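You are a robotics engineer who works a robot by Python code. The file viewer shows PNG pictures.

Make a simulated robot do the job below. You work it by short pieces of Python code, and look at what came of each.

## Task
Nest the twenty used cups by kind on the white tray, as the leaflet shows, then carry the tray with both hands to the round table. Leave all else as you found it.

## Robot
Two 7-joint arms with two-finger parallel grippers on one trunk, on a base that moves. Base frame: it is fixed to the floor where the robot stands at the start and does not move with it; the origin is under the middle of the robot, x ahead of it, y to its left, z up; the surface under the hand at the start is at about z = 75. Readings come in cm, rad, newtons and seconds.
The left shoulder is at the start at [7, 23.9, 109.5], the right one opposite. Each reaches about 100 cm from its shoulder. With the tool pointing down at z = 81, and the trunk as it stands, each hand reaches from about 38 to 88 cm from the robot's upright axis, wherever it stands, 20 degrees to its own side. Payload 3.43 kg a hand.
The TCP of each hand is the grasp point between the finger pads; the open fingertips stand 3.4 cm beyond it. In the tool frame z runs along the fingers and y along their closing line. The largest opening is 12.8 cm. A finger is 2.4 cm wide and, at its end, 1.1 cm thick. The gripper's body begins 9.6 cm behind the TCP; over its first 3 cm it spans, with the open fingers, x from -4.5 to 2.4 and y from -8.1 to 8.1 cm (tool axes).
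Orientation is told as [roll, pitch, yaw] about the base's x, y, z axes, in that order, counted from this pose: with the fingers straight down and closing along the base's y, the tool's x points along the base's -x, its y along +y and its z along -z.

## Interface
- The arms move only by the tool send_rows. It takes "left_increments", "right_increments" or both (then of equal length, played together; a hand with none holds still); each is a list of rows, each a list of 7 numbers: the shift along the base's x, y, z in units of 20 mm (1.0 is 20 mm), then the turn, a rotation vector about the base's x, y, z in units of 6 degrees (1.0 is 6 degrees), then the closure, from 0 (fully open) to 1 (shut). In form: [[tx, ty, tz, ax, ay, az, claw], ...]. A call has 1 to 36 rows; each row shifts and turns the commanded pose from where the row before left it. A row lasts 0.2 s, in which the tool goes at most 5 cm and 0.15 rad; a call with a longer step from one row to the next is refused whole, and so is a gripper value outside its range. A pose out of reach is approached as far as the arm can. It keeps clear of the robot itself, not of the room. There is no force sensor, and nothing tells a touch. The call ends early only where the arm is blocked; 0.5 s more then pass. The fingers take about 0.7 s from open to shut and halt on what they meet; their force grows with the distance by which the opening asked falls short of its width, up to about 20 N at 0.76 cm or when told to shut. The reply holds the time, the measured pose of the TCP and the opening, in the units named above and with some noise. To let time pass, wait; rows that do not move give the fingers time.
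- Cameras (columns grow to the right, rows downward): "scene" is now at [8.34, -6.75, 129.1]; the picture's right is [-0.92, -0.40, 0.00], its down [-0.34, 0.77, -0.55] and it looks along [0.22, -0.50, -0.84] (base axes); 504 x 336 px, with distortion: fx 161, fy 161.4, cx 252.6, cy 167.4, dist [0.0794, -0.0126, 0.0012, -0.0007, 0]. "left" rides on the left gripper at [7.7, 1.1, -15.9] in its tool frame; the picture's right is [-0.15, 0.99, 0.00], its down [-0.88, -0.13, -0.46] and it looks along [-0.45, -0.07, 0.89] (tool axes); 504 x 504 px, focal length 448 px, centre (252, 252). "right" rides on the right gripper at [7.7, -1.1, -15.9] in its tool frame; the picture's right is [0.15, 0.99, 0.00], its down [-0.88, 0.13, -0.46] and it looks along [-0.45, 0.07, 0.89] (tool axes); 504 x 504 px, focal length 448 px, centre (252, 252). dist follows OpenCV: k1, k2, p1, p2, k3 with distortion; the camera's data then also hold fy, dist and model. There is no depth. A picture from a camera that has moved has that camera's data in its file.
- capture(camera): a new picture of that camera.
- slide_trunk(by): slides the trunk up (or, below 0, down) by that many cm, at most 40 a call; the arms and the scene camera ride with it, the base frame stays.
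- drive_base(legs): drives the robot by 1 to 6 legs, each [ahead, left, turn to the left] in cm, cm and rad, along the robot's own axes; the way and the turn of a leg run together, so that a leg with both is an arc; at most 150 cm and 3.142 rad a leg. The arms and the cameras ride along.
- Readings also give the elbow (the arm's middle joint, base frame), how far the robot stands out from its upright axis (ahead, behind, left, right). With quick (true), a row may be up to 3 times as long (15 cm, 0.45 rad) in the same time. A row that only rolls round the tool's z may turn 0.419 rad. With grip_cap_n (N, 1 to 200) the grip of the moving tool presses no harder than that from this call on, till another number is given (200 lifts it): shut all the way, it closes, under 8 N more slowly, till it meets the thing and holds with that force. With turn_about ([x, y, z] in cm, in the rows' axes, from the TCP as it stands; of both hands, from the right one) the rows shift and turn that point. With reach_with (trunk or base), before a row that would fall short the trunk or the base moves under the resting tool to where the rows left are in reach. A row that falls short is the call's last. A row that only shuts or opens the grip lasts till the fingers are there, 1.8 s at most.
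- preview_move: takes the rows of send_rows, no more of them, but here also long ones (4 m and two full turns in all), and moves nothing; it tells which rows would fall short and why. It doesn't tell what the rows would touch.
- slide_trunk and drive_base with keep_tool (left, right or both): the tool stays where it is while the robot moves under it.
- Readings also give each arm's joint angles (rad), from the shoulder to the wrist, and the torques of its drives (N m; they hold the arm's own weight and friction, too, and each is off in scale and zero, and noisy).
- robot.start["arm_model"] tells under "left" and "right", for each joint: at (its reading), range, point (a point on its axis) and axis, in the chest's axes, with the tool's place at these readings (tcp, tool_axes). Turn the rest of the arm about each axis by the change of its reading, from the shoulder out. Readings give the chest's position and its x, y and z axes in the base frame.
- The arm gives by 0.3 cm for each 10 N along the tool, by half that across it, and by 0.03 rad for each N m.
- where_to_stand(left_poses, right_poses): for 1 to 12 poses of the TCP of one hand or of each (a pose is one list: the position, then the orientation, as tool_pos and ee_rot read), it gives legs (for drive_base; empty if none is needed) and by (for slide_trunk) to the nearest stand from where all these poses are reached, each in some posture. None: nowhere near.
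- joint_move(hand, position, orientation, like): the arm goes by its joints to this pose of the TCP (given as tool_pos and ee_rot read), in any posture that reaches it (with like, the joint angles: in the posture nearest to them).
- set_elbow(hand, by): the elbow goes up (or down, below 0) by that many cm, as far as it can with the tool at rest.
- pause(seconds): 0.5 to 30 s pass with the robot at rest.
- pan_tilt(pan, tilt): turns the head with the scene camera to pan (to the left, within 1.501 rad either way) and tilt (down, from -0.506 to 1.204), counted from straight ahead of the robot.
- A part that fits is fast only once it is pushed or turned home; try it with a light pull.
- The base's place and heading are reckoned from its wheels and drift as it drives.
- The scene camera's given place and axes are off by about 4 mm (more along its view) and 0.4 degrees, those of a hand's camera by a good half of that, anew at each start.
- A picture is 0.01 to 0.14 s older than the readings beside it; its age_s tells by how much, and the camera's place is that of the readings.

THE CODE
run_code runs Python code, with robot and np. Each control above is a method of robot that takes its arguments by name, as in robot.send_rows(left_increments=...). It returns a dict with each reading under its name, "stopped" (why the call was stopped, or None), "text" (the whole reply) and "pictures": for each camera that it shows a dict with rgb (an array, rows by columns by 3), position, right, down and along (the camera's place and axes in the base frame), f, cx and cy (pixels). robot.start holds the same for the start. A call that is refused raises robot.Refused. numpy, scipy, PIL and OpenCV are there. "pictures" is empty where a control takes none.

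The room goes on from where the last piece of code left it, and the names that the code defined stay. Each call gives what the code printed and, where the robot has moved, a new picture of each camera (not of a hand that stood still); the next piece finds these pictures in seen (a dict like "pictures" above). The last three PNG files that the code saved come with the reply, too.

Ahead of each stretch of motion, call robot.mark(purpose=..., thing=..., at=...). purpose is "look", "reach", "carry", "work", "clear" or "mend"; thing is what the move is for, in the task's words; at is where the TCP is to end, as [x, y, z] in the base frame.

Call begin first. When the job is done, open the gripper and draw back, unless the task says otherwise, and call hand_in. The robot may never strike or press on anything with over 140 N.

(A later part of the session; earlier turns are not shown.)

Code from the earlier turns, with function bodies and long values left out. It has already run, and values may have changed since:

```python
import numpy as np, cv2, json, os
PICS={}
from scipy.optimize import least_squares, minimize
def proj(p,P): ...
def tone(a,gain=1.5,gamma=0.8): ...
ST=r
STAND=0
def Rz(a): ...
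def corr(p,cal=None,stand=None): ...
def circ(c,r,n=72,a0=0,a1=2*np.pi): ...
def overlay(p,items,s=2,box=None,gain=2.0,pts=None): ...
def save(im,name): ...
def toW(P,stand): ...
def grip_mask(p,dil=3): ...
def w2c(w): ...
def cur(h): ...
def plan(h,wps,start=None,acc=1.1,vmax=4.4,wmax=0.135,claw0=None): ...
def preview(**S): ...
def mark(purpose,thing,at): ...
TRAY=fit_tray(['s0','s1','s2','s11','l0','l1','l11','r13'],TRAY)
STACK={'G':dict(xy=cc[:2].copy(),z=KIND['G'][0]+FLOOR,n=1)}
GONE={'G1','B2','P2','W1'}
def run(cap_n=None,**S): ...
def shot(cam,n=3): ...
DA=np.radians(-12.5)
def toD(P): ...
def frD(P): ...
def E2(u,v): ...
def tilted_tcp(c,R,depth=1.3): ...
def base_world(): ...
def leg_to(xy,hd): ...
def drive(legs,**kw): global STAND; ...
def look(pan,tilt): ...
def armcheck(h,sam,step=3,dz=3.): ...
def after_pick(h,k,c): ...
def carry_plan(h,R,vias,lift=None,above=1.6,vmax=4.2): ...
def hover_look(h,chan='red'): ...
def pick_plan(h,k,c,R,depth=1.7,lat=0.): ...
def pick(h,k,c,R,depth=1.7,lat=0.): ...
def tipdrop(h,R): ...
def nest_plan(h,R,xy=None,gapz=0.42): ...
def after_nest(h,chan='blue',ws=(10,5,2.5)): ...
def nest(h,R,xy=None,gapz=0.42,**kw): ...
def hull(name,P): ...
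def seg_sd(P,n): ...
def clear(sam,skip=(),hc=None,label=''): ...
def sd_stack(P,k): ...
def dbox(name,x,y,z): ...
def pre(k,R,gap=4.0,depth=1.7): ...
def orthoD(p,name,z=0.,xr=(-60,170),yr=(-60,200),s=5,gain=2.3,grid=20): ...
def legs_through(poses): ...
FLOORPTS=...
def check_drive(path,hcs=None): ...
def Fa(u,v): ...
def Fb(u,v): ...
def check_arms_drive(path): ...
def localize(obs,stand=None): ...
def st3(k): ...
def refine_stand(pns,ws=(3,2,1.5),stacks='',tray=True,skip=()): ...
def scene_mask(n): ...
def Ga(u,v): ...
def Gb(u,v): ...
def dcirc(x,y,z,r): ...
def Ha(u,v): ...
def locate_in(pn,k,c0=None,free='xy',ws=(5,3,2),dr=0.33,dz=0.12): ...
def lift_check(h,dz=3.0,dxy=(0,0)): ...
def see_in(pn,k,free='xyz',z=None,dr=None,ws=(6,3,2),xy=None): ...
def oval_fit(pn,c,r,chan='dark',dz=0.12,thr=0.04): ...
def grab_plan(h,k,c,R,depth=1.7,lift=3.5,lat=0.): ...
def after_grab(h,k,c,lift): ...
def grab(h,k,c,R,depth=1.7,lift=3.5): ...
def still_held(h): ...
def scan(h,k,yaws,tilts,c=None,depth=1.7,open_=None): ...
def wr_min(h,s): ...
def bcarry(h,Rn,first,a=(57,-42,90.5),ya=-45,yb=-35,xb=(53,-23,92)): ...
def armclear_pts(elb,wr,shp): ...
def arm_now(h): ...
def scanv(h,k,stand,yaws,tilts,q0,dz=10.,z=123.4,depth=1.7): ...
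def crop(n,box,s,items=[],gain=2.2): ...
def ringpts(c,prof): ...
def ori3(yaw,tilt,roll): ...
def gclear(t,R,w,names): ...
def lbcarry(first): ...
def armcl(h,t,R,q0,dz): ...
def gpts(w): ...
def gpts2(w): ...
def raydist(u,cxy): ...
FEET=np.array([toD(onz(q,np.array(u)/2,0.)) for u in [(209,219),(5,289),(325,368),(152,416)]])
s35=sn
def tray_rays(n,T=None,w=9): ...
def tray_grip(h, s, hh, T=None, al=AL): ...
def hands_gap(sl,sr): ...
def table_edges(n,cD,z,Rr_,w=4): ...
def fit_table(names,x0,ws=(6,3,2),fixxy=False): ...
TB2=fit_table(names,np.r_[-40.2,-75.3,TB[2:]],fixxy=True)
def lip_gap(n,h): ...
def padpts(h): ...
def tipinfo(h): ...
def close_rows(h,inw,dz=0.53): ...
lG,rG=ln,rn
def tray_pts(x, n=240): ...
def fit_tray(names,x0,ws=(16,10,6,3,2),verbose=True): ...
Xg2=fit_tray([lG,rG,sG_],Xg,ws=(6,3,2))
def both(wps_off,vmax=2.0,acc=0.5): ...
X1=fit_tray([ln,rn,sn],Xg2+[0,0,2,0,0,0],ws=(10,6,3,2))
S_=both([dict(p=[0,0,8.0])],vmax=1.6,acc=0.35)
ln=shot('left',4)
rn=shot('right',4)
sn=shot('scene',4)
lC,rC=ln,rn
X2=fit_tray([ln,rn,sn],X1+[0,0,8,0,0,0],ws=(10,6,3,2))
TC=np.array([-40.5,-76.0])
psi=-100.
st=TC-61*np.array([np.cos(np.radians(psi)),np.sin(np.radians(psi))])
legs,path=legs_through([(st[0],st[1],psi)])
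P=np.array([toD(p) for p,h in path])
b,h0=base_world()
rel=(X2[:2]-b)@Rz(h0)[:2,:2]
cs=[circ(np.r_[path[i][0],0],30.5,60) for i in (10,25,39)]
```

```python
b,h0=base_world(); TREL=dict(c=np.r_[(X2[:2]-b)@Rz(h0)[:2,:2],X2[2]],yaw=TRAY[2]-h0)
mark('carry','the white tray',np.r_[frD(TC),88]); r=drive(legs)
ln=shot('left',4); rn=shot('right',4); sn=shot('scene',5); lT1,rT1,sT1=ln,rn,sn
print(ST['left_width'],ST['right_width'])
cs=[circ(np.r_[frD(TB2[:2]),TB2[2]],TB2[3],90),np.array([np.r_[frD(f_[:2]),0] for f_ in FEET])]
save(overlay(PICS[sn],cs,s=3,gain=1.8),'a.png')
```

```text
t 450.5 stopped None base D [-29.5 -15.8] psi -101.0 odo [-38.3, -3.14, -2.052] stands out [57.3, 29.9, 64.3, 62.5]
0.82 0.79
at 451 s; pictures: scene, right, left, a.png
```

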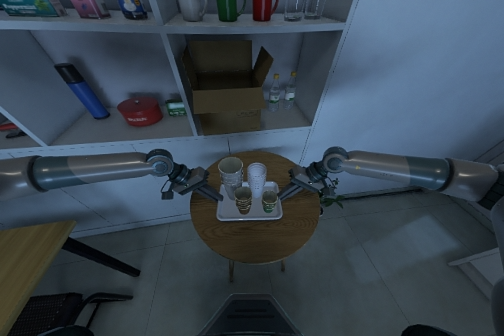

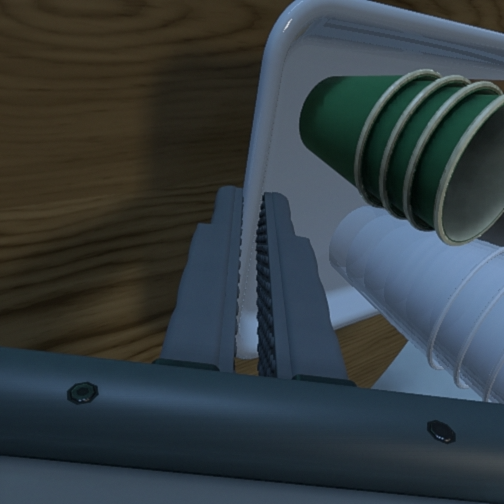

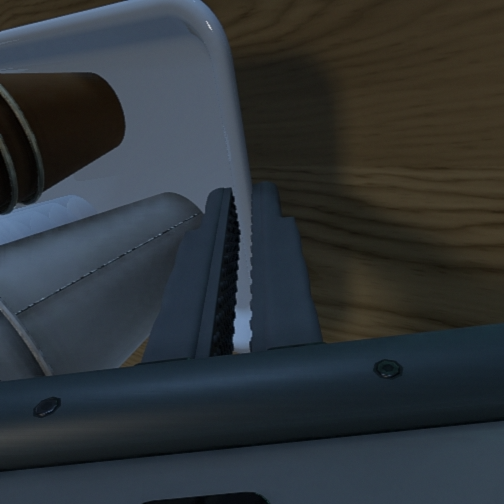

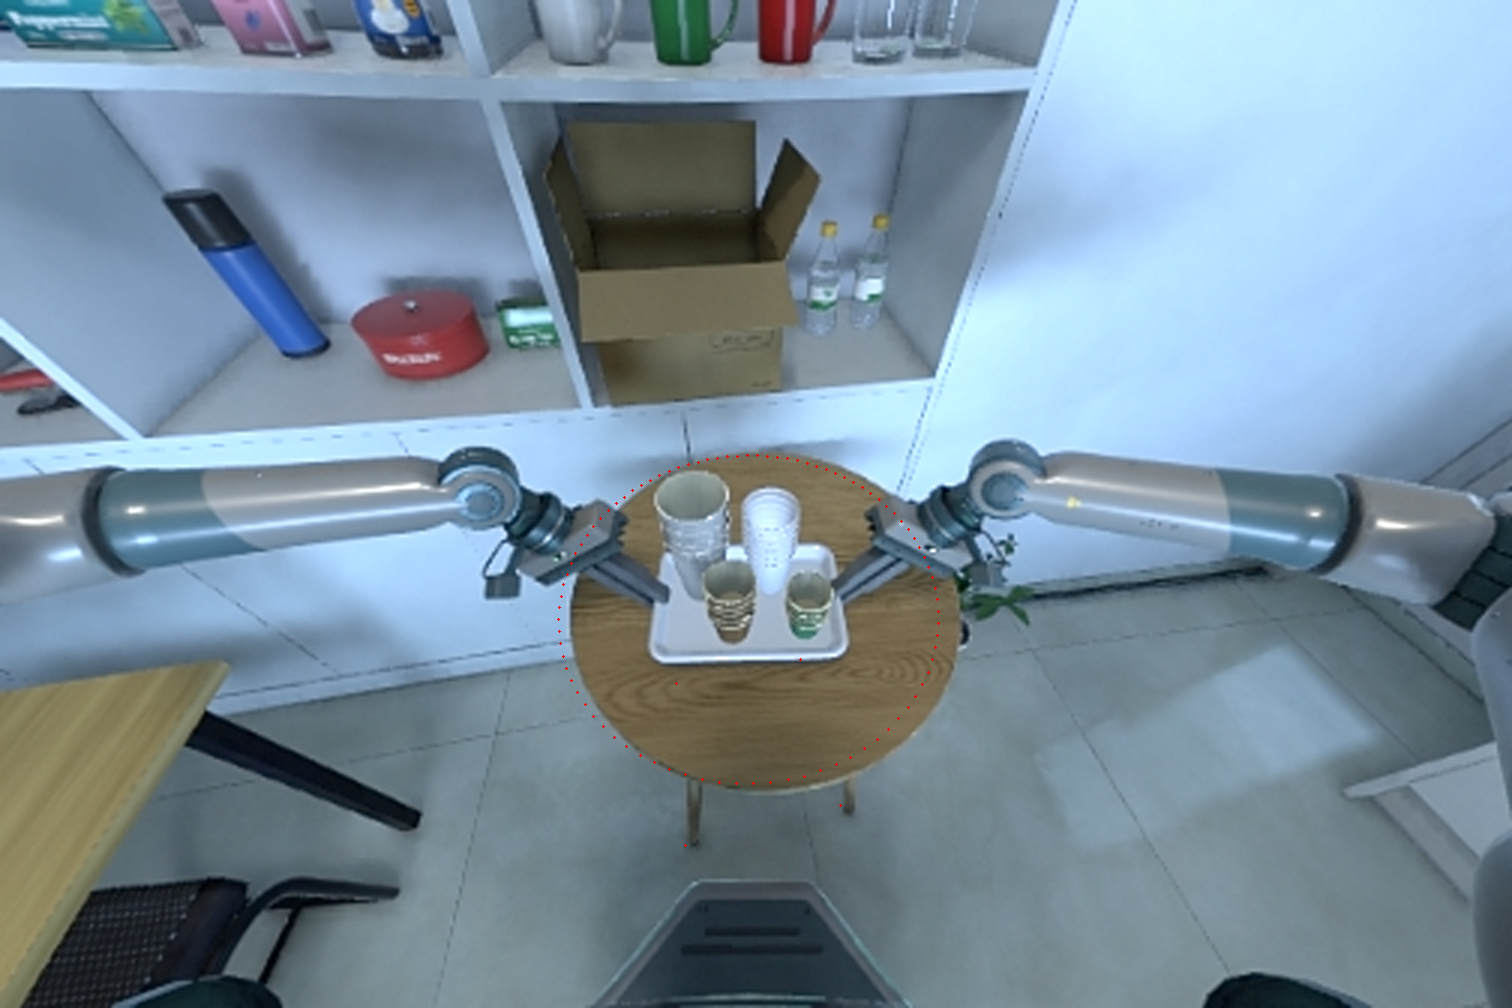

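```python
b,h0=base_world()
def rob(a,l,z=0): return np.r_[b+Rz(h0)[:2,:2]@np.array([a,l]),z]
def torob(P): return (np.asarray(P)[...,:2]-b)@Rz(h0)[:2,:2]
def ortho(n,z,ar,lr,st=0.15):
    A,L=np.meshgrid(np.arange(ar[1],ar[0],-st),np.arange(lr[1],lr[0],-st),indexing='ij'); P=np.stack([A,L],-1)@Rz(h0)[:2,:2].T+b; P=np.dstack([P,np.full(A.shape,z)])
    p=PICS[n]; uv=proj(corr(p),P).astype(np.float32); im=p['rgb'].astype(np.float32)
    wood=((im[...,0]>1.25*im[...,2])).astype(np.float32)
    if p['cam']!='scene': wood*=1-grip_mask(p,4)
    wood=cv2.erode(wood,np.ones((3,3) if p['cam']=='scene' else (7,7),np.uint8))
    g=cv2.remap(np.log(im[...,:2].sum(-1)+8),uv[...,0]-0.5,uv[...,1]-0.5,cv2.INTER_CUBIC); m=cv2.remap(wood,uv[...,0]-0.5,uv[...,1]-0.5,cv2.INTER_LINEAR)>0.99
    return g,m
def sweep(n1,n2,zs,ar,lr,s1=0.35,s2=1.2,st=0.15):
    out=[]
    for z in zs:
        F=[];M=[]
        for n in (n1,n2): g,m=ortho(n,z,ar,lr,st); F.append(g); M.append(m)
        m=(M[0]&M[1]).astype(np.float32); bl=lambda x,s:cv2.GaussianBlur(x*m,(0,0),s/st)/(cv2.GaussianBlur(m,(0,0),s/st)+1e-6)
        a,c=[(bl(g,s1)-bl(g,s2))[m>0] for g in F]; out.append((a@c)/np.sqrt((a@a)*(c@c)+1e-12))
    out=np.array(out); i=out.argmax(); print(n1,n2,'best z',round(zs[i],2),'ncc',round(out[i],2),int(m.sum())); return out
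zs=np.arange(72,81,0.1)
o1=sweep(sT1,rT1,zs,(35,80),(-30,0)); o2=sweep(sT1,lT1,zs,(35,80),(0,30))
for z in (75,76,77,78):
    x=np.array([-43.,-75.,z,30.5]); 
    for w in (8,4,2):
        i,e,nn,near=table_edges(sT1,x[:2],z,x[3],w)
        def f(y):
            P=circ(np.r_[frD(y[:2]),z],y[2],120)[i]; return ((proj(corr(PICS[sT1]),P)-e)*nn).sum(1)
        s_=least_squares(f,x[[0,1,3]],loss='cauchy',f_scale=0.5); x[[0,1,3]]=s_.x
    print(z,np.round(torob(frD(x[:2])),1),round(x[3],2),len(i),round(np.median(np.abs(s_.fun)),2))
ims=[]
for n in (sT1,lT1,rT1):
    g,m=ortho(n,77,(30,85),(-32,32)); ims.append(np.repeat(np.clip((g-g[m].mean())*200+128,0,255).astype(np.uint8)[...,None]*m[...,None],3,-1))
save(np.hstack(ims),'a.png')
```

```text
s40 r73 best z 78.1 ncc 0.89 3004
s40 l67 best z 78.1 ncc 0.83 3245
75 [62.3 -1.7] 31.79 102 0.22
76 [61.6 -1.7] 31.33 102 0.22
77 [60.9 -1.6] 30.87 102 0.28
78 [60.2 -1.6] 30.41 102 0.25
at 451 s; pictures: a.png
```

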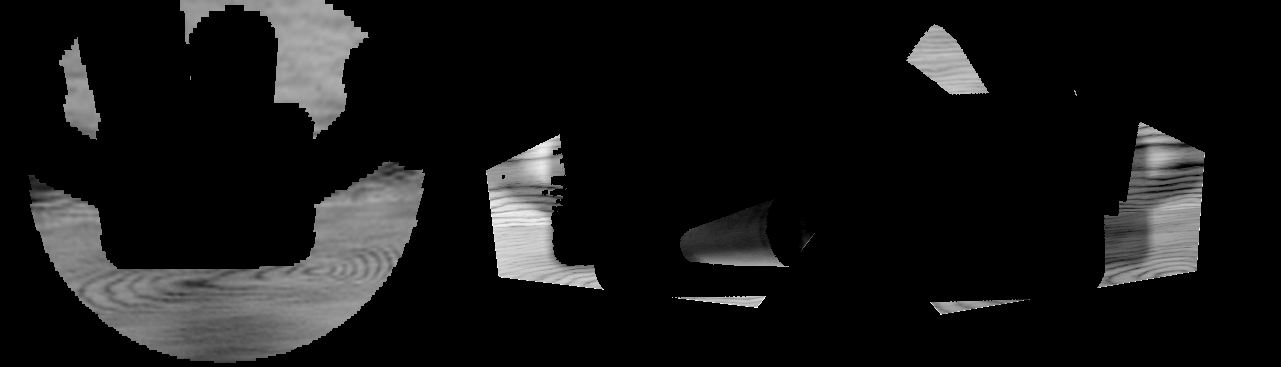

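```python
bT,hT=b.copy(),h0
b,h0=frD([1.61,13.63]),np.radians(-2.73)+DA
o=sweep('s39',rC,np.arange(72,79,0.1),(35,80),(-30,0)); o=sweep('s39',lC,np.arange(72,79,0.1),(35,80),(0,30))
b,h0=bT,hT
d=rob(8,-2)-rob(0,0)
S_=both([dict(p=d*0.8+[0,0,-1.5],r=3),dict(p=d+[0,0,-5.0],v=1.0)],vmax=1.6,acc=0.35)
mark('carry','the white tray',S_['left'][-1][0]); run(**S_)
ln=shot('left',5); rn=shot('right',5); sn=shot('scene',5); lT2,rT2,sT2=ln,rn,sn
zs=np.arange(75,80.5,0.05)
o=sweep(sT2,rT2,zs,(35,80),(-30,0)); o=sweep(sT2,lT2,zs,(35,80),(0,30))
o=sweep(rT1,rT2,zs,(35,80),(-30,-15),s1=0.12,s2=0.6,st=0.07); o=sweep(lT1,lT2,zs,(35,80),(14,30),s1=0.12,s2=0.6,st=0.07)
o=sweep(sT1,rT2,zs,(35,80),(-30,0)); o=sweep(sT1,lT2,zs,(35,80),(0,30))
```

```text
s39 r72 best z 74.8 ncc 0.86 3210
s39 l66 best z 74.9 ncc 0.92 3355
preview 12 rows: every row is in reach
left t 453.6 pos [-43.74 -67.74  83.74] err [-0.09  0.07  0.03] [ 0.001  0.002 -0.002] w 0.82 q [ 1.26  0.78 -1.67  1.75  1.7  -0.79  0.82] elb [-10. -61. 113.]
right t 453.6 pos [-69.65 -57.25  83.83] err [ 0.01  0.03 -0.05] [-0.002  0.001 -0.005] w 0.79 q [ 1.19  0.81 -1.57  1.7  -1.4   0.9  -2.46] elb [-102.  -11.  112.]
s41 r74 best z 78.8 ncc 0.9 2737
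s41 l68 best z 78.6 ncc 0.89 2985
r73 r74 best z 77.75 ncc 0.93 10506
l67 l68 best z 77.75 ncc 0.87 11968
s40 r74 best z 78.15 ncc 0.58 1322
s40 l68 best z 78.65 ncc 0.74 517
at 454 s; pictures: scene, right, left
```

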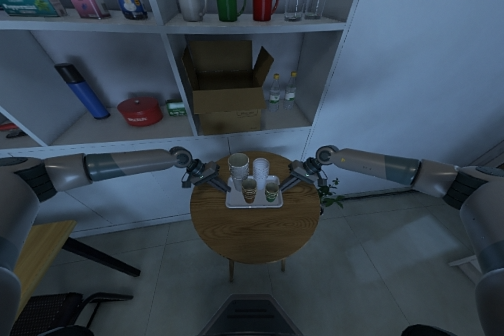

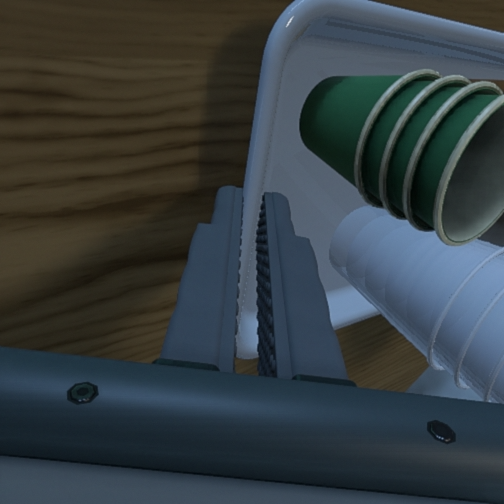

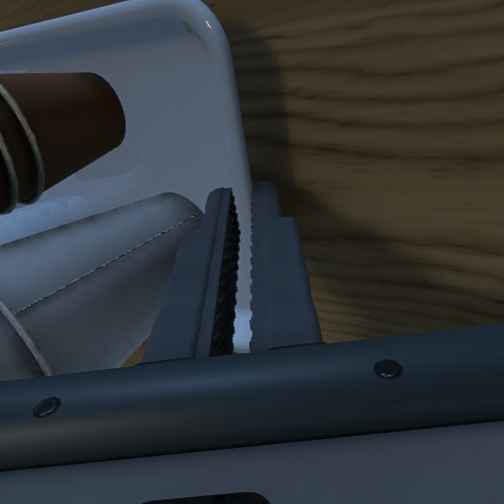

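```python
S_=both([dict(p=[0,0,-1.7])],vmax=0.5,acc=0.2)
mark('carry','the white tray',S_['left'][-1][0]); run(**S_)
ln=shot('left',5); rn=shot('right',5); lT3,rT3=ln,rn
print({k:v for k,v in ST.items() if 'torq' in k})
def strip(n,box): return overlay(PICS[n],[],s=3,box=box,gain=2.6)
save(np.vstack([np.hstack([strip(n,(170,90,280,240)) for n in (rG,'r71',rT2,rT3)]),np.hstack([strip(n,(225,85,335,235)) for n in (lG,'l65',lT2,lT3)])]),'a.png')
```

```text
preview 6 rows: every row is in reach
left t 455.3 pos [-43.72 -67.76  81.96] err [ 0.02 -0.02 -0.08] [ 0.    -0.     0.002] w 0.82 q [ 1.23  0.77 -1.67  1.72  1.69 -0.78  0.8 ] elb [-10. -61. 112.]
right t 455.3 pos [-69.8  -57.31  82.27] err [-0.14 -0.06  0.14] [0.003 0.    0.002] w 0.79 q [ 1.17  0.8  -1.57  1.67 -1.41  0.88 -2.48] elb [-102.  -12.  111.]
{'left_joint torques': [24.79, 2.8, 9.38, 2.07, 0.34, 0.51, -0.08], 'right_joint torques': [23.16, 2.2, 11.08, 1.63, 0.75, -0.46, 0.15]}
at 455 s; pictures: scene, right, left, a.png
```

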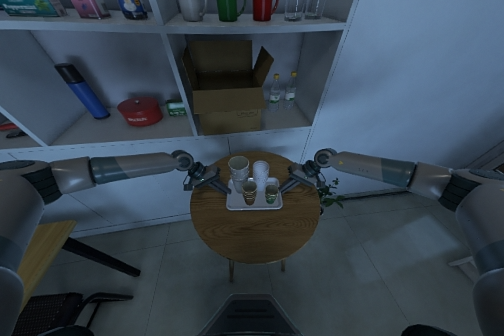

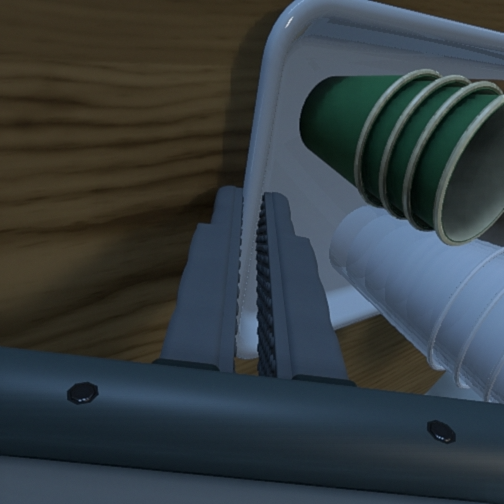

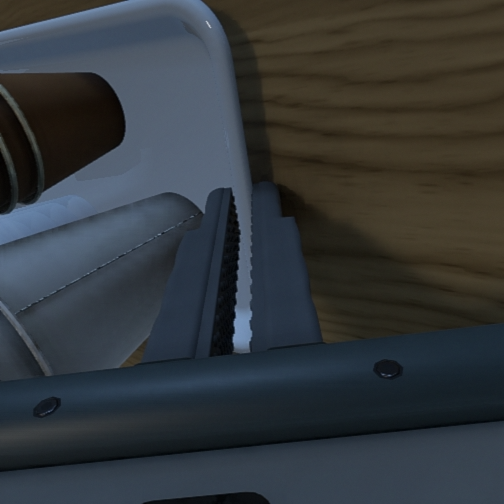

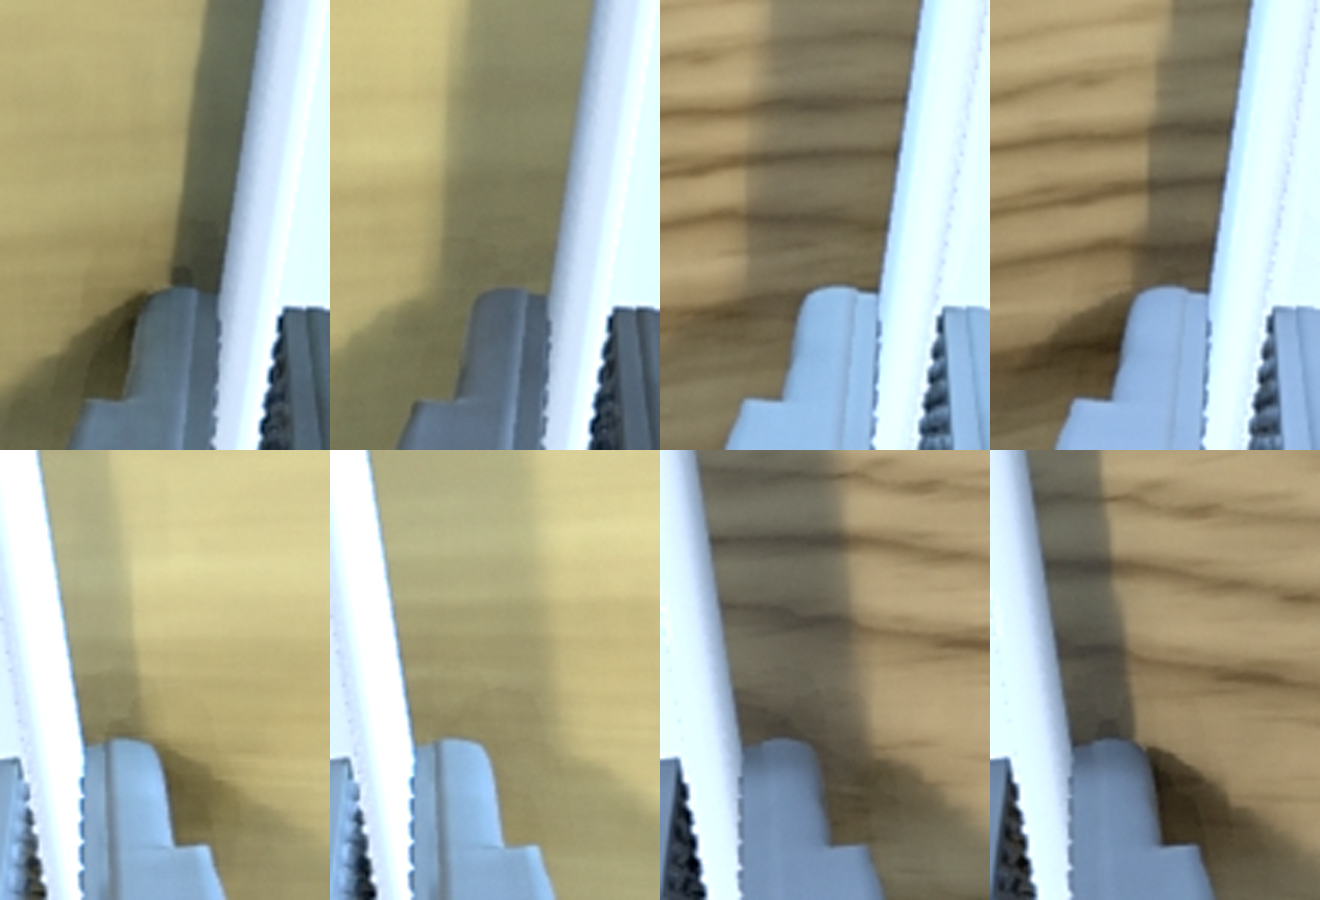

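```python
S_=both([dict(p=[0,0,-0.38])],vmax=0.2,acc=0.1)
mark('carry','the white tray',S_['left'][-1][0]); run(**S_)
ln=shot('left',5); rn=shot('right',5); lT4,rT4=ln,rn
print({k:v for k,v in ST.items() if 'torq' in k})
save(np.vstack([np.hstack([strip(n,(170,90,280,240)) for n in (rG,rT2,rT3,rT4)]),np.hstack([strip(n,(225,85,335,235)) for n in (lG,lT2,lT3,lT4)])]),'a.png')
```

```text
preview 4 rows: every row is in reach
left t 456.3 pos [-43.7  -67.82  81.81] err [ 0.02 -0.06  0.24] [-0.001 -0.002 -0.001] w 0.82 q [ 1.22  0.77 -1.68  1.72  1.69 -0.78  0.8 ] elb [-10. -61. 112.]
right t 456.3 pos [-69.71 -57.27  81.98] err [0.09 0.04 0.09] [-0.    -0.002  0.002] w 0.79 q [ 1.16  0.79 -1.57  1.66 -1.4   0.88 -2.48] elb [-101.  -12.  111.]
{'left_joint torques': [22.82, 2.69, 8.03, 0.36, 0.1, 0.28, 0.07], 'right_joint torques': [22.68, 3.18, 10.62, 1.53, 0.62, -0.08, 0.02]}
at 456 s; pictures: scene, right, a.png
```

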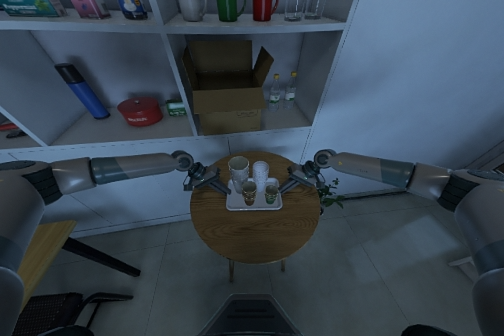

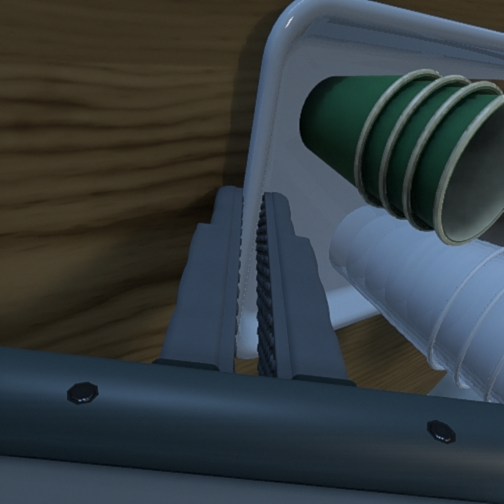

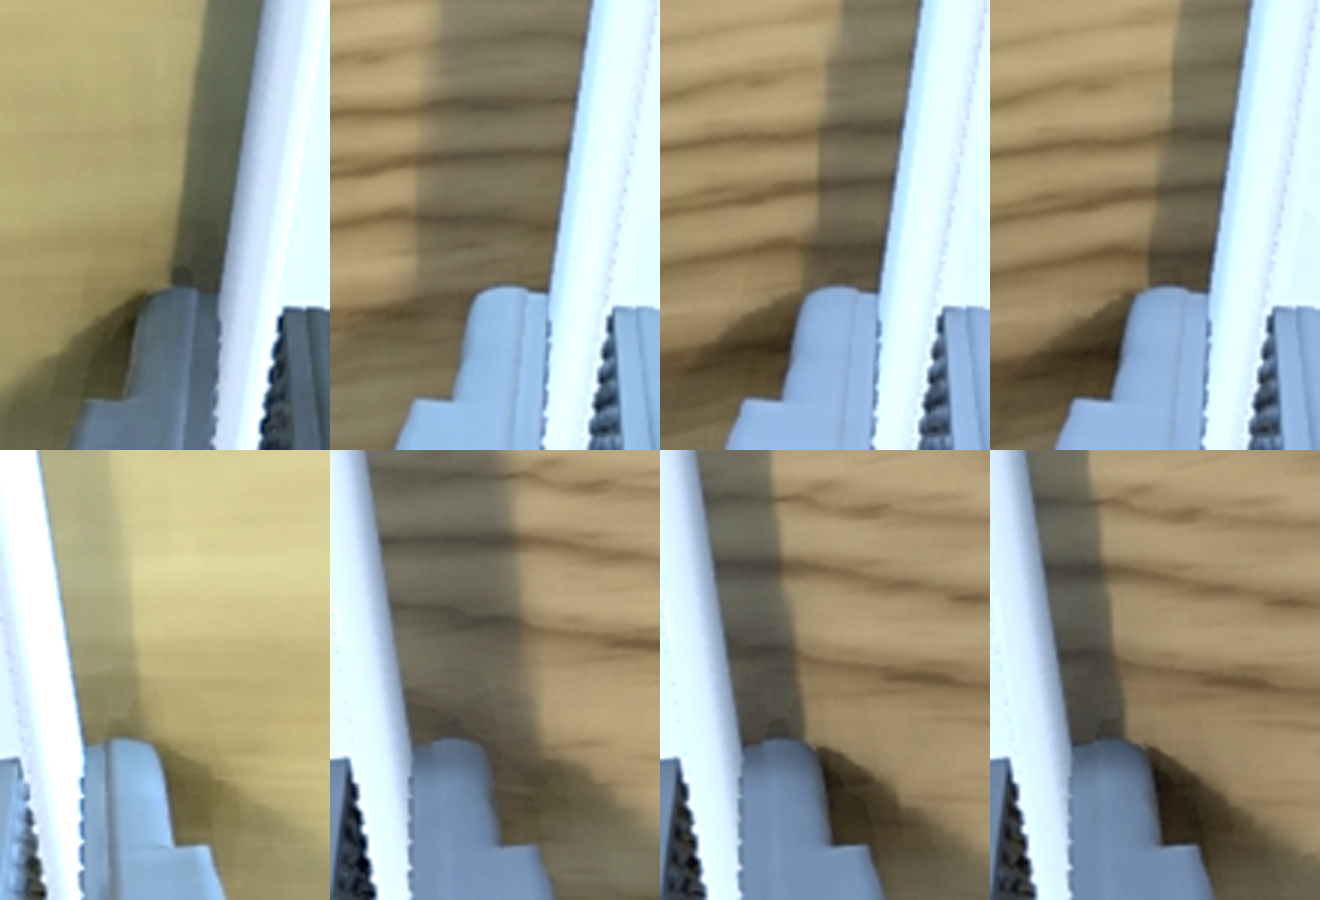

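```python
def release(h):
    p,R=cur(h); sg=1 if h=='right' else -1; up=np.array([0,0,1.]); out=rob(0,-sg)-rob(0,0); back=rob(-1,0)-rob(0,0)
    s=[(p+up*0.12,R,1.0),(p+up*0.30,R,w2c(1.4)),(p+up*0.55+out*0.03,R,w2c(1.8)),(p+up*0.7+out*0.08,R,w2c(2.2))]
    p1=s[-1][0]; Rk=ori3(np.degrees(h0),0,sg*15)
    return s+plan(h,[dict(p=p1-R[:,2]*2,R=R,c=w2c(2.2),v=0.9,r=0),dict(p=p1-R[:,2]*8,R=R,c=w2c(2.6),r=3,v=2.5),dict(p=p1+up*17+out*16+back*12,R=Rk,c=w2c(9.0))],start=s[-1],vmax=3.5)
sl,sr=release('left'),release('right')
# check against the stacks by mapping the paths back to where the tray was gripped
pl,Rl=cur('left'); pr,Rr_=cur('right'); mid=(pl+pr)/2; mid0=(np.array([56.84,14.26,78.8])+np.array([50.39,-12.92,78.9]))/2
dy=np.arctan2(*(pl-pr)[[1,0]])-np.arctan2(27.18,6.45); W=Rz(-dy)
for h,s in (('left',sl),('right',sr)):
    m=[(mid0+W@(p-mid),W@R,c) for p,R,c in s]; clear(m,skip=('desk','leaflet','armchair'),label=h)
TRAYC=mid.copy(); DY=dy; print(np.round(torob(mid),1),np.degrees(dy),np.round(torob(sl[-1][0]),1),np.round(torob(sr[-1][0]),1),sl[-1][0][2],wr_min('left',sl),wr_min('right',sr)); r=preview(left=sl,right=sr)
```

```text
clearance left [('sW', 1.2), ('sB', 6.5), ('sP', 11.0), ('sG', 15.8), ('displaylegs', 23.7)]
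clearance right [('sG', 1.7), ('sP', 4.8), ('sB', 10.1), ('sW', 13.6), ('bottle2', 62.6)]
[58.8 -1.1] -98.72761179815949 [46.5 29. ] [ 47.2 -31.2] 99.51469640478774 (np.float64(40.8), np.float64(55.8)) (np.float64(42.3), np.float64(57.2))
preview 17 rows: every row is in reach
at 456 s; pictures: scene
```

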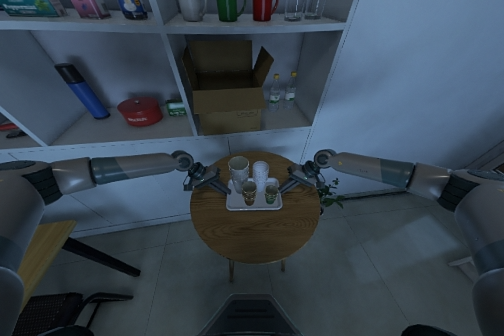

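```python
def release(h):
    p,R=cur(h); sg=1 if h=='right' else -1; up=np.array([0,0,1.]); out=rob(0,-sg)-rob(0,0); back=rob(-1,0)-rob(0,0)
    s=[(p+up*0.12,R,1.0),(p+up*0.28,R,w2c(1.4)),(p+up*0.5+out*0.08,R,w2c(1.8)),(p+up*0.66+out*0.17,R,w2c(2.2))]
    p1=s[-1][0]; Rk=ori3(np.degrees(h0),0,sg*15)
    return s+plan(h,[dict(p=p1-R[:,2]*2,R=R,c=w2c(2.2),v=0.9,r=0),dict(p=p1-R[:,2]*8,R=R,c=w2c(2.6),r=3,v=2.5),dict(p=p1+up*17+out*16+back*12,R=Rk,c=0.0)],start=s[-1],vmax=3.5)
sl,sr=release('left'),release('right')
for h,s in (('left',sl),('right',sr)):
    m=[(mid0+W@(p-mid),W@R,c) for p,R,c in s]; assert clear(m,skip=('desk','leaflet','armchair'),label=h)>1.0
mark('clear','the white tray',sl[-1][0]); run(left=sl,right=sr)
ln=shot('left',5); rn=shot('right',5); sn=shot('scene',6); sEnd=sn
save(overlay(PICS[sn],[],s=9,box=(180,135,335,270),gain=1.9),'a.png')
save(np.hstack([overlay(PICS[rn],[],s=1.5,gain=1.9),overlay(PICS[ln],[],s=1.5,gain=1.9)]),'b.png')
```

```text
clearance left [('sW', 1.3), ('sB', 6.6), ('sP', 11.1), ('sG', 15.9), ('displaylegs', 23.7)]
clearance right [('sG', 1.8), ('sP', 4.9), ('sB', 10.2), ('sW', 13.7), ('bottle2', 62.6)]
preview 17 rows: every row is in reach
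left t 460.2 pos [-24.23 -63.08  99.3 ] err [-0.15  0.18 -0.18] [-0.004  0.006 -0.001] w 12.56 q [ 1.62  1.18 -1.68  2.23  1.68 -1.28  1.02] elb [  5. -55. 124.]
right t 460.2 pos [-79.83 -39.85  99.46] err [-0.07 -0.03 -0.19] [-0.002 -0.004  0.003] w 12.58 q [ 1.52  1.22 -1.54  2.18 -1.44  1.34 -2.21] elb [-105.    4.  123.]
at 460 s; pictures: scene, right, left, a.png, b.png
```

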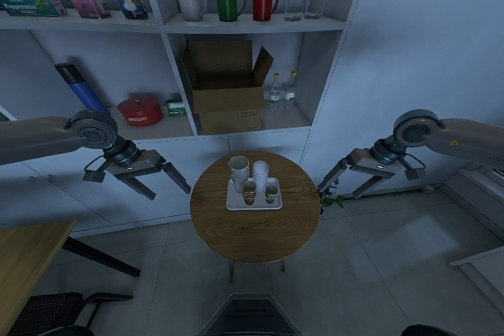

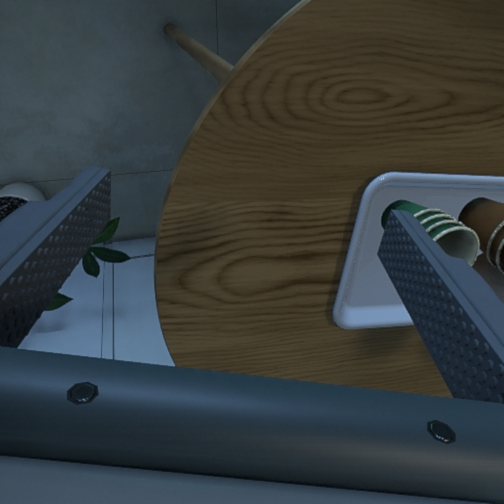

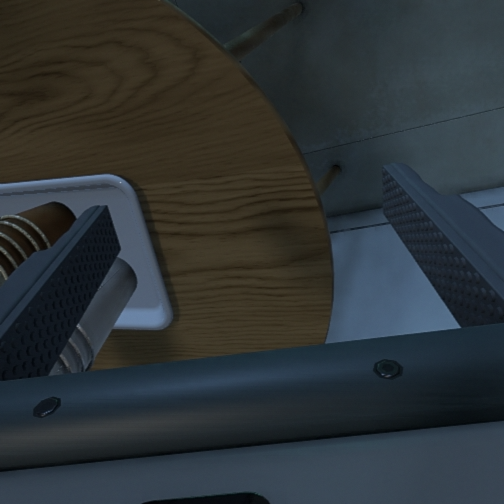

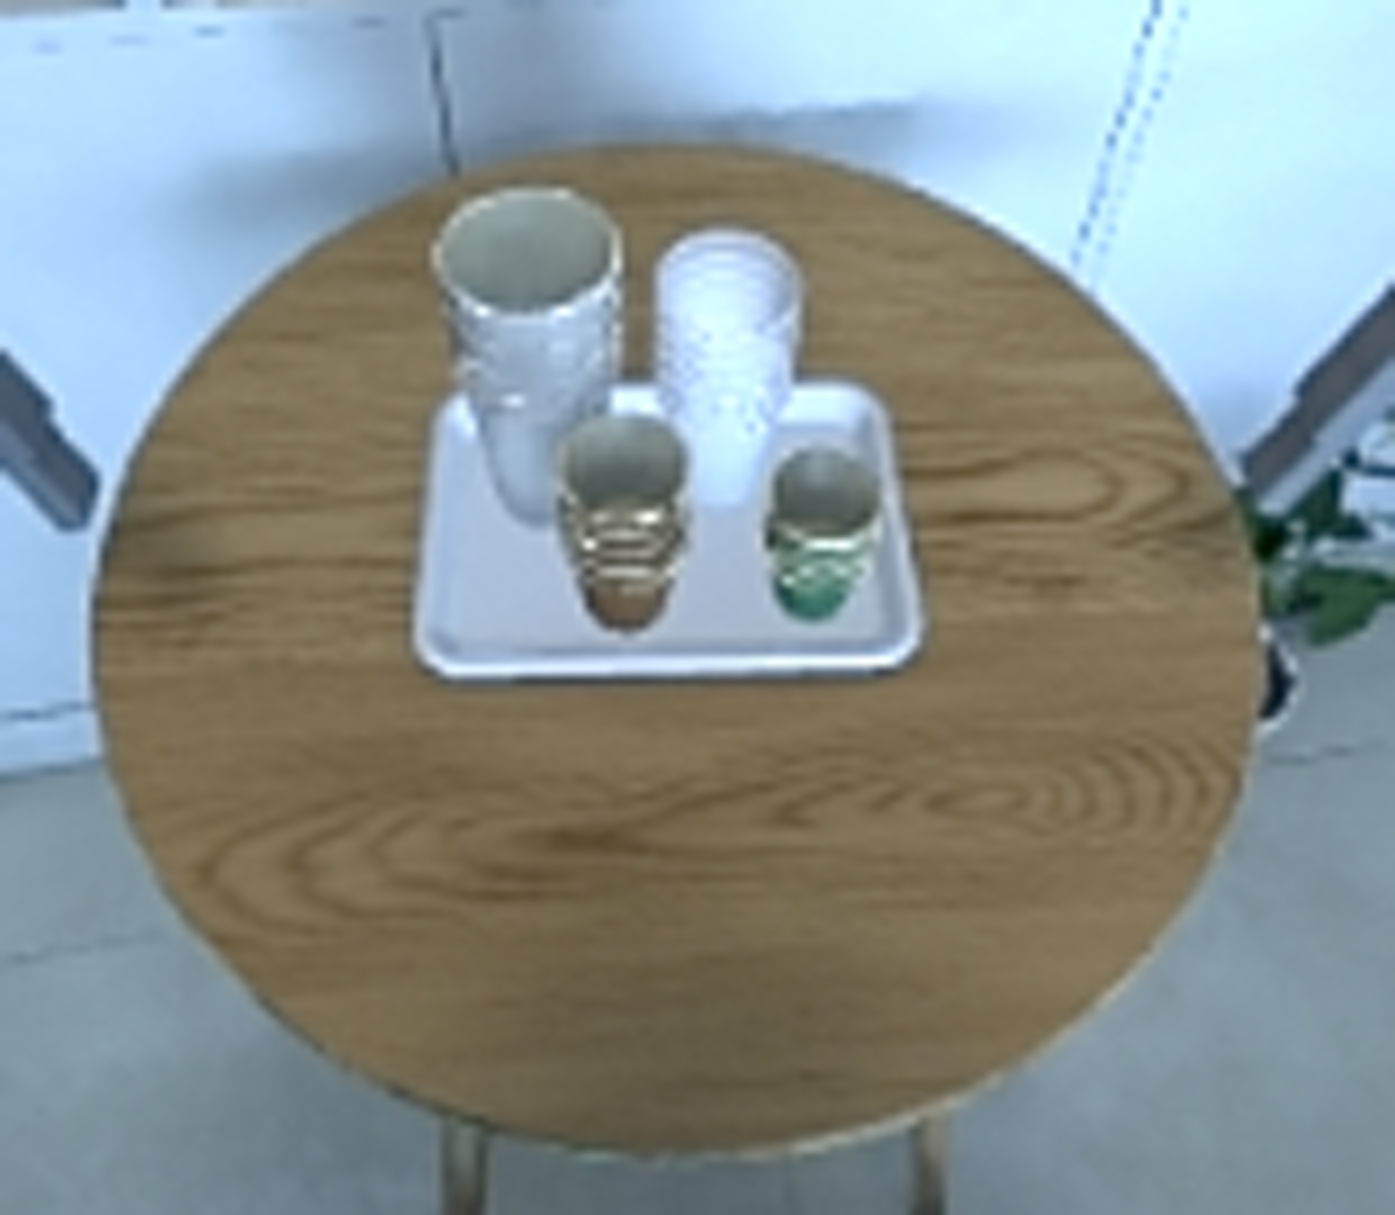

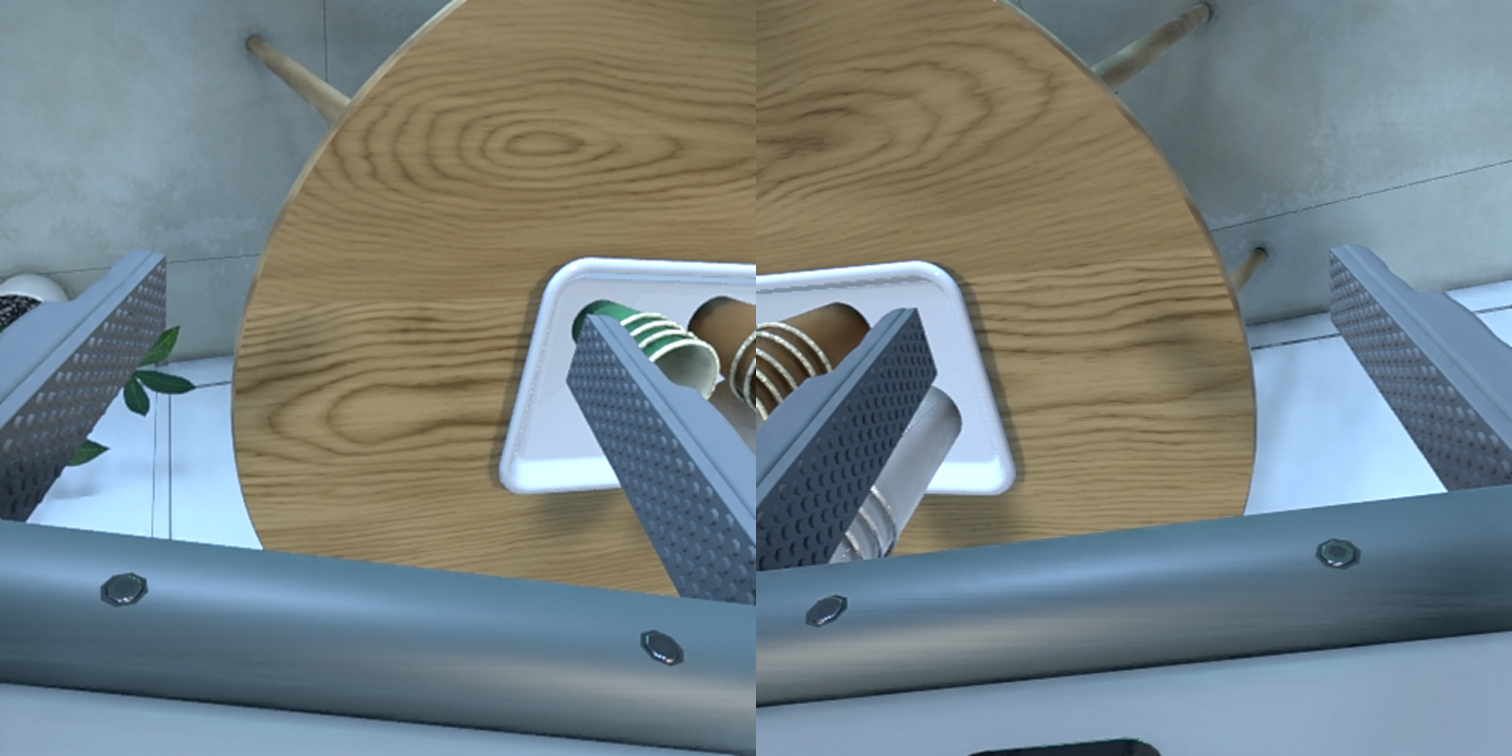

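```python
def deskview(n):
    Y,Z=np.meshgrid(np.arange(60,-85,-0.2),np.arange(125,55,-0.2)); P=np.stack([np.full_like(Y,125.),Y,Z],-1)@Rz(DA).T
    uv=proj(corr(PICS[n]),P).astype(np.float32); return cv2.remap(tone(PICS[n]['rgb'],2.0),uv[...,0]-0.5,uv[...,1]-0.5,cv2.INTER_CUBIC)
a=np.vstack([deskview('s2'),deskview('s39')]); save(cv2.resize(a,None,fx=1.7,fy=1.7,interpolation=cv2.INTER_CUBIC),'a.png')
print(len(GONE),{k:v['n'] for k,v in STACK.items()})
```

```text
20 {'G': 4, 'B': 5, 'P': 6, 'W': 5}
at 460 s; pictures: a.png
```

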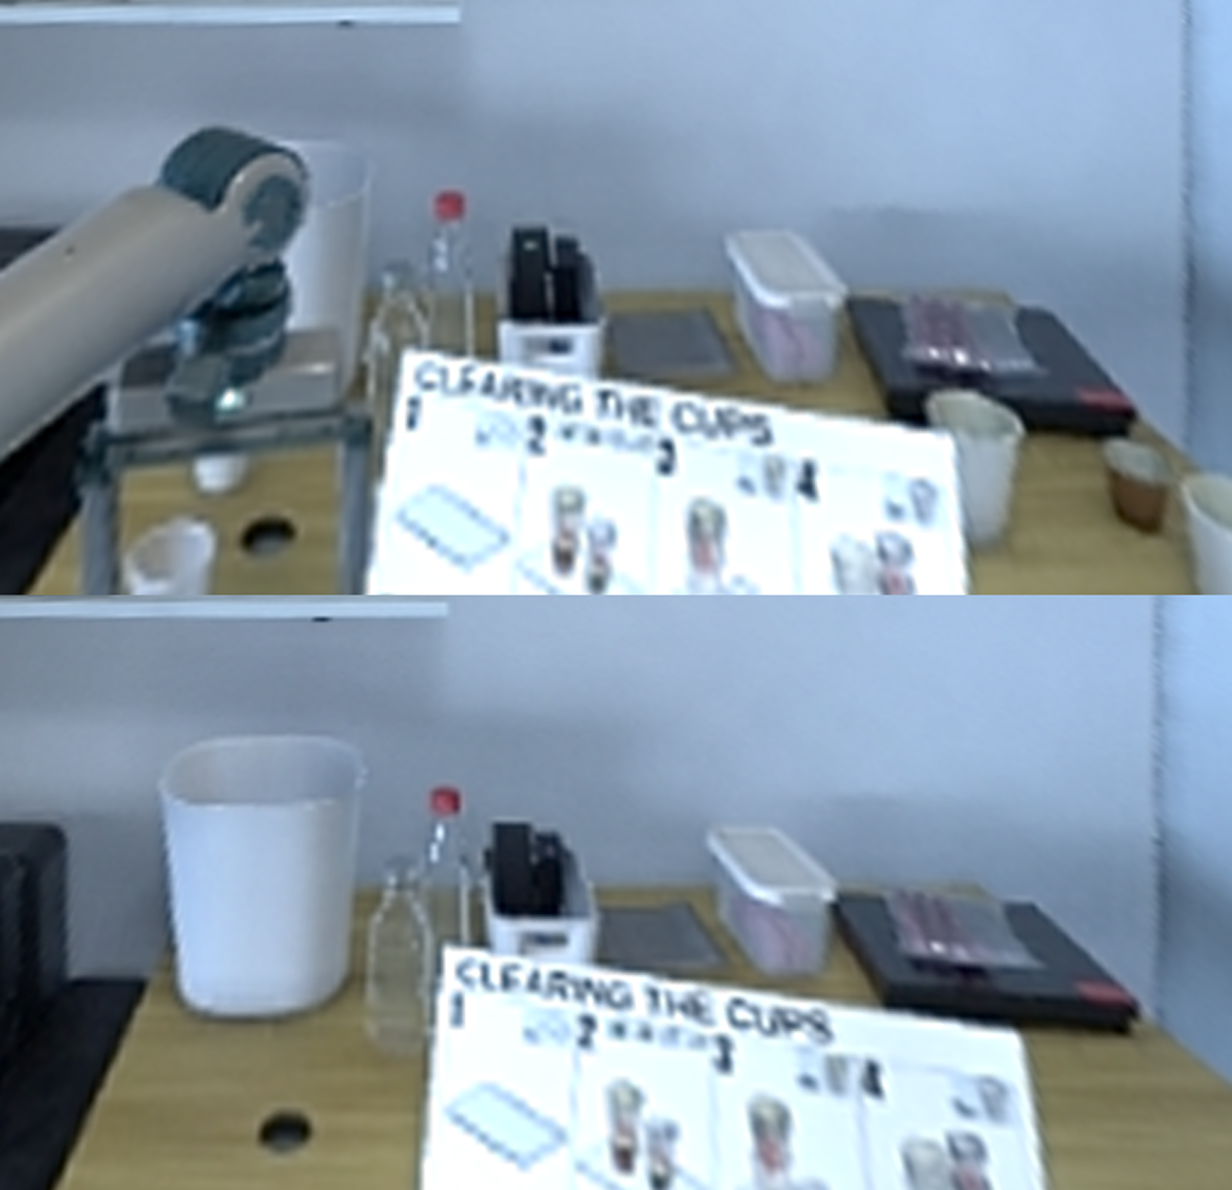

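Request:
hand_in()

```text
Handed in.
```

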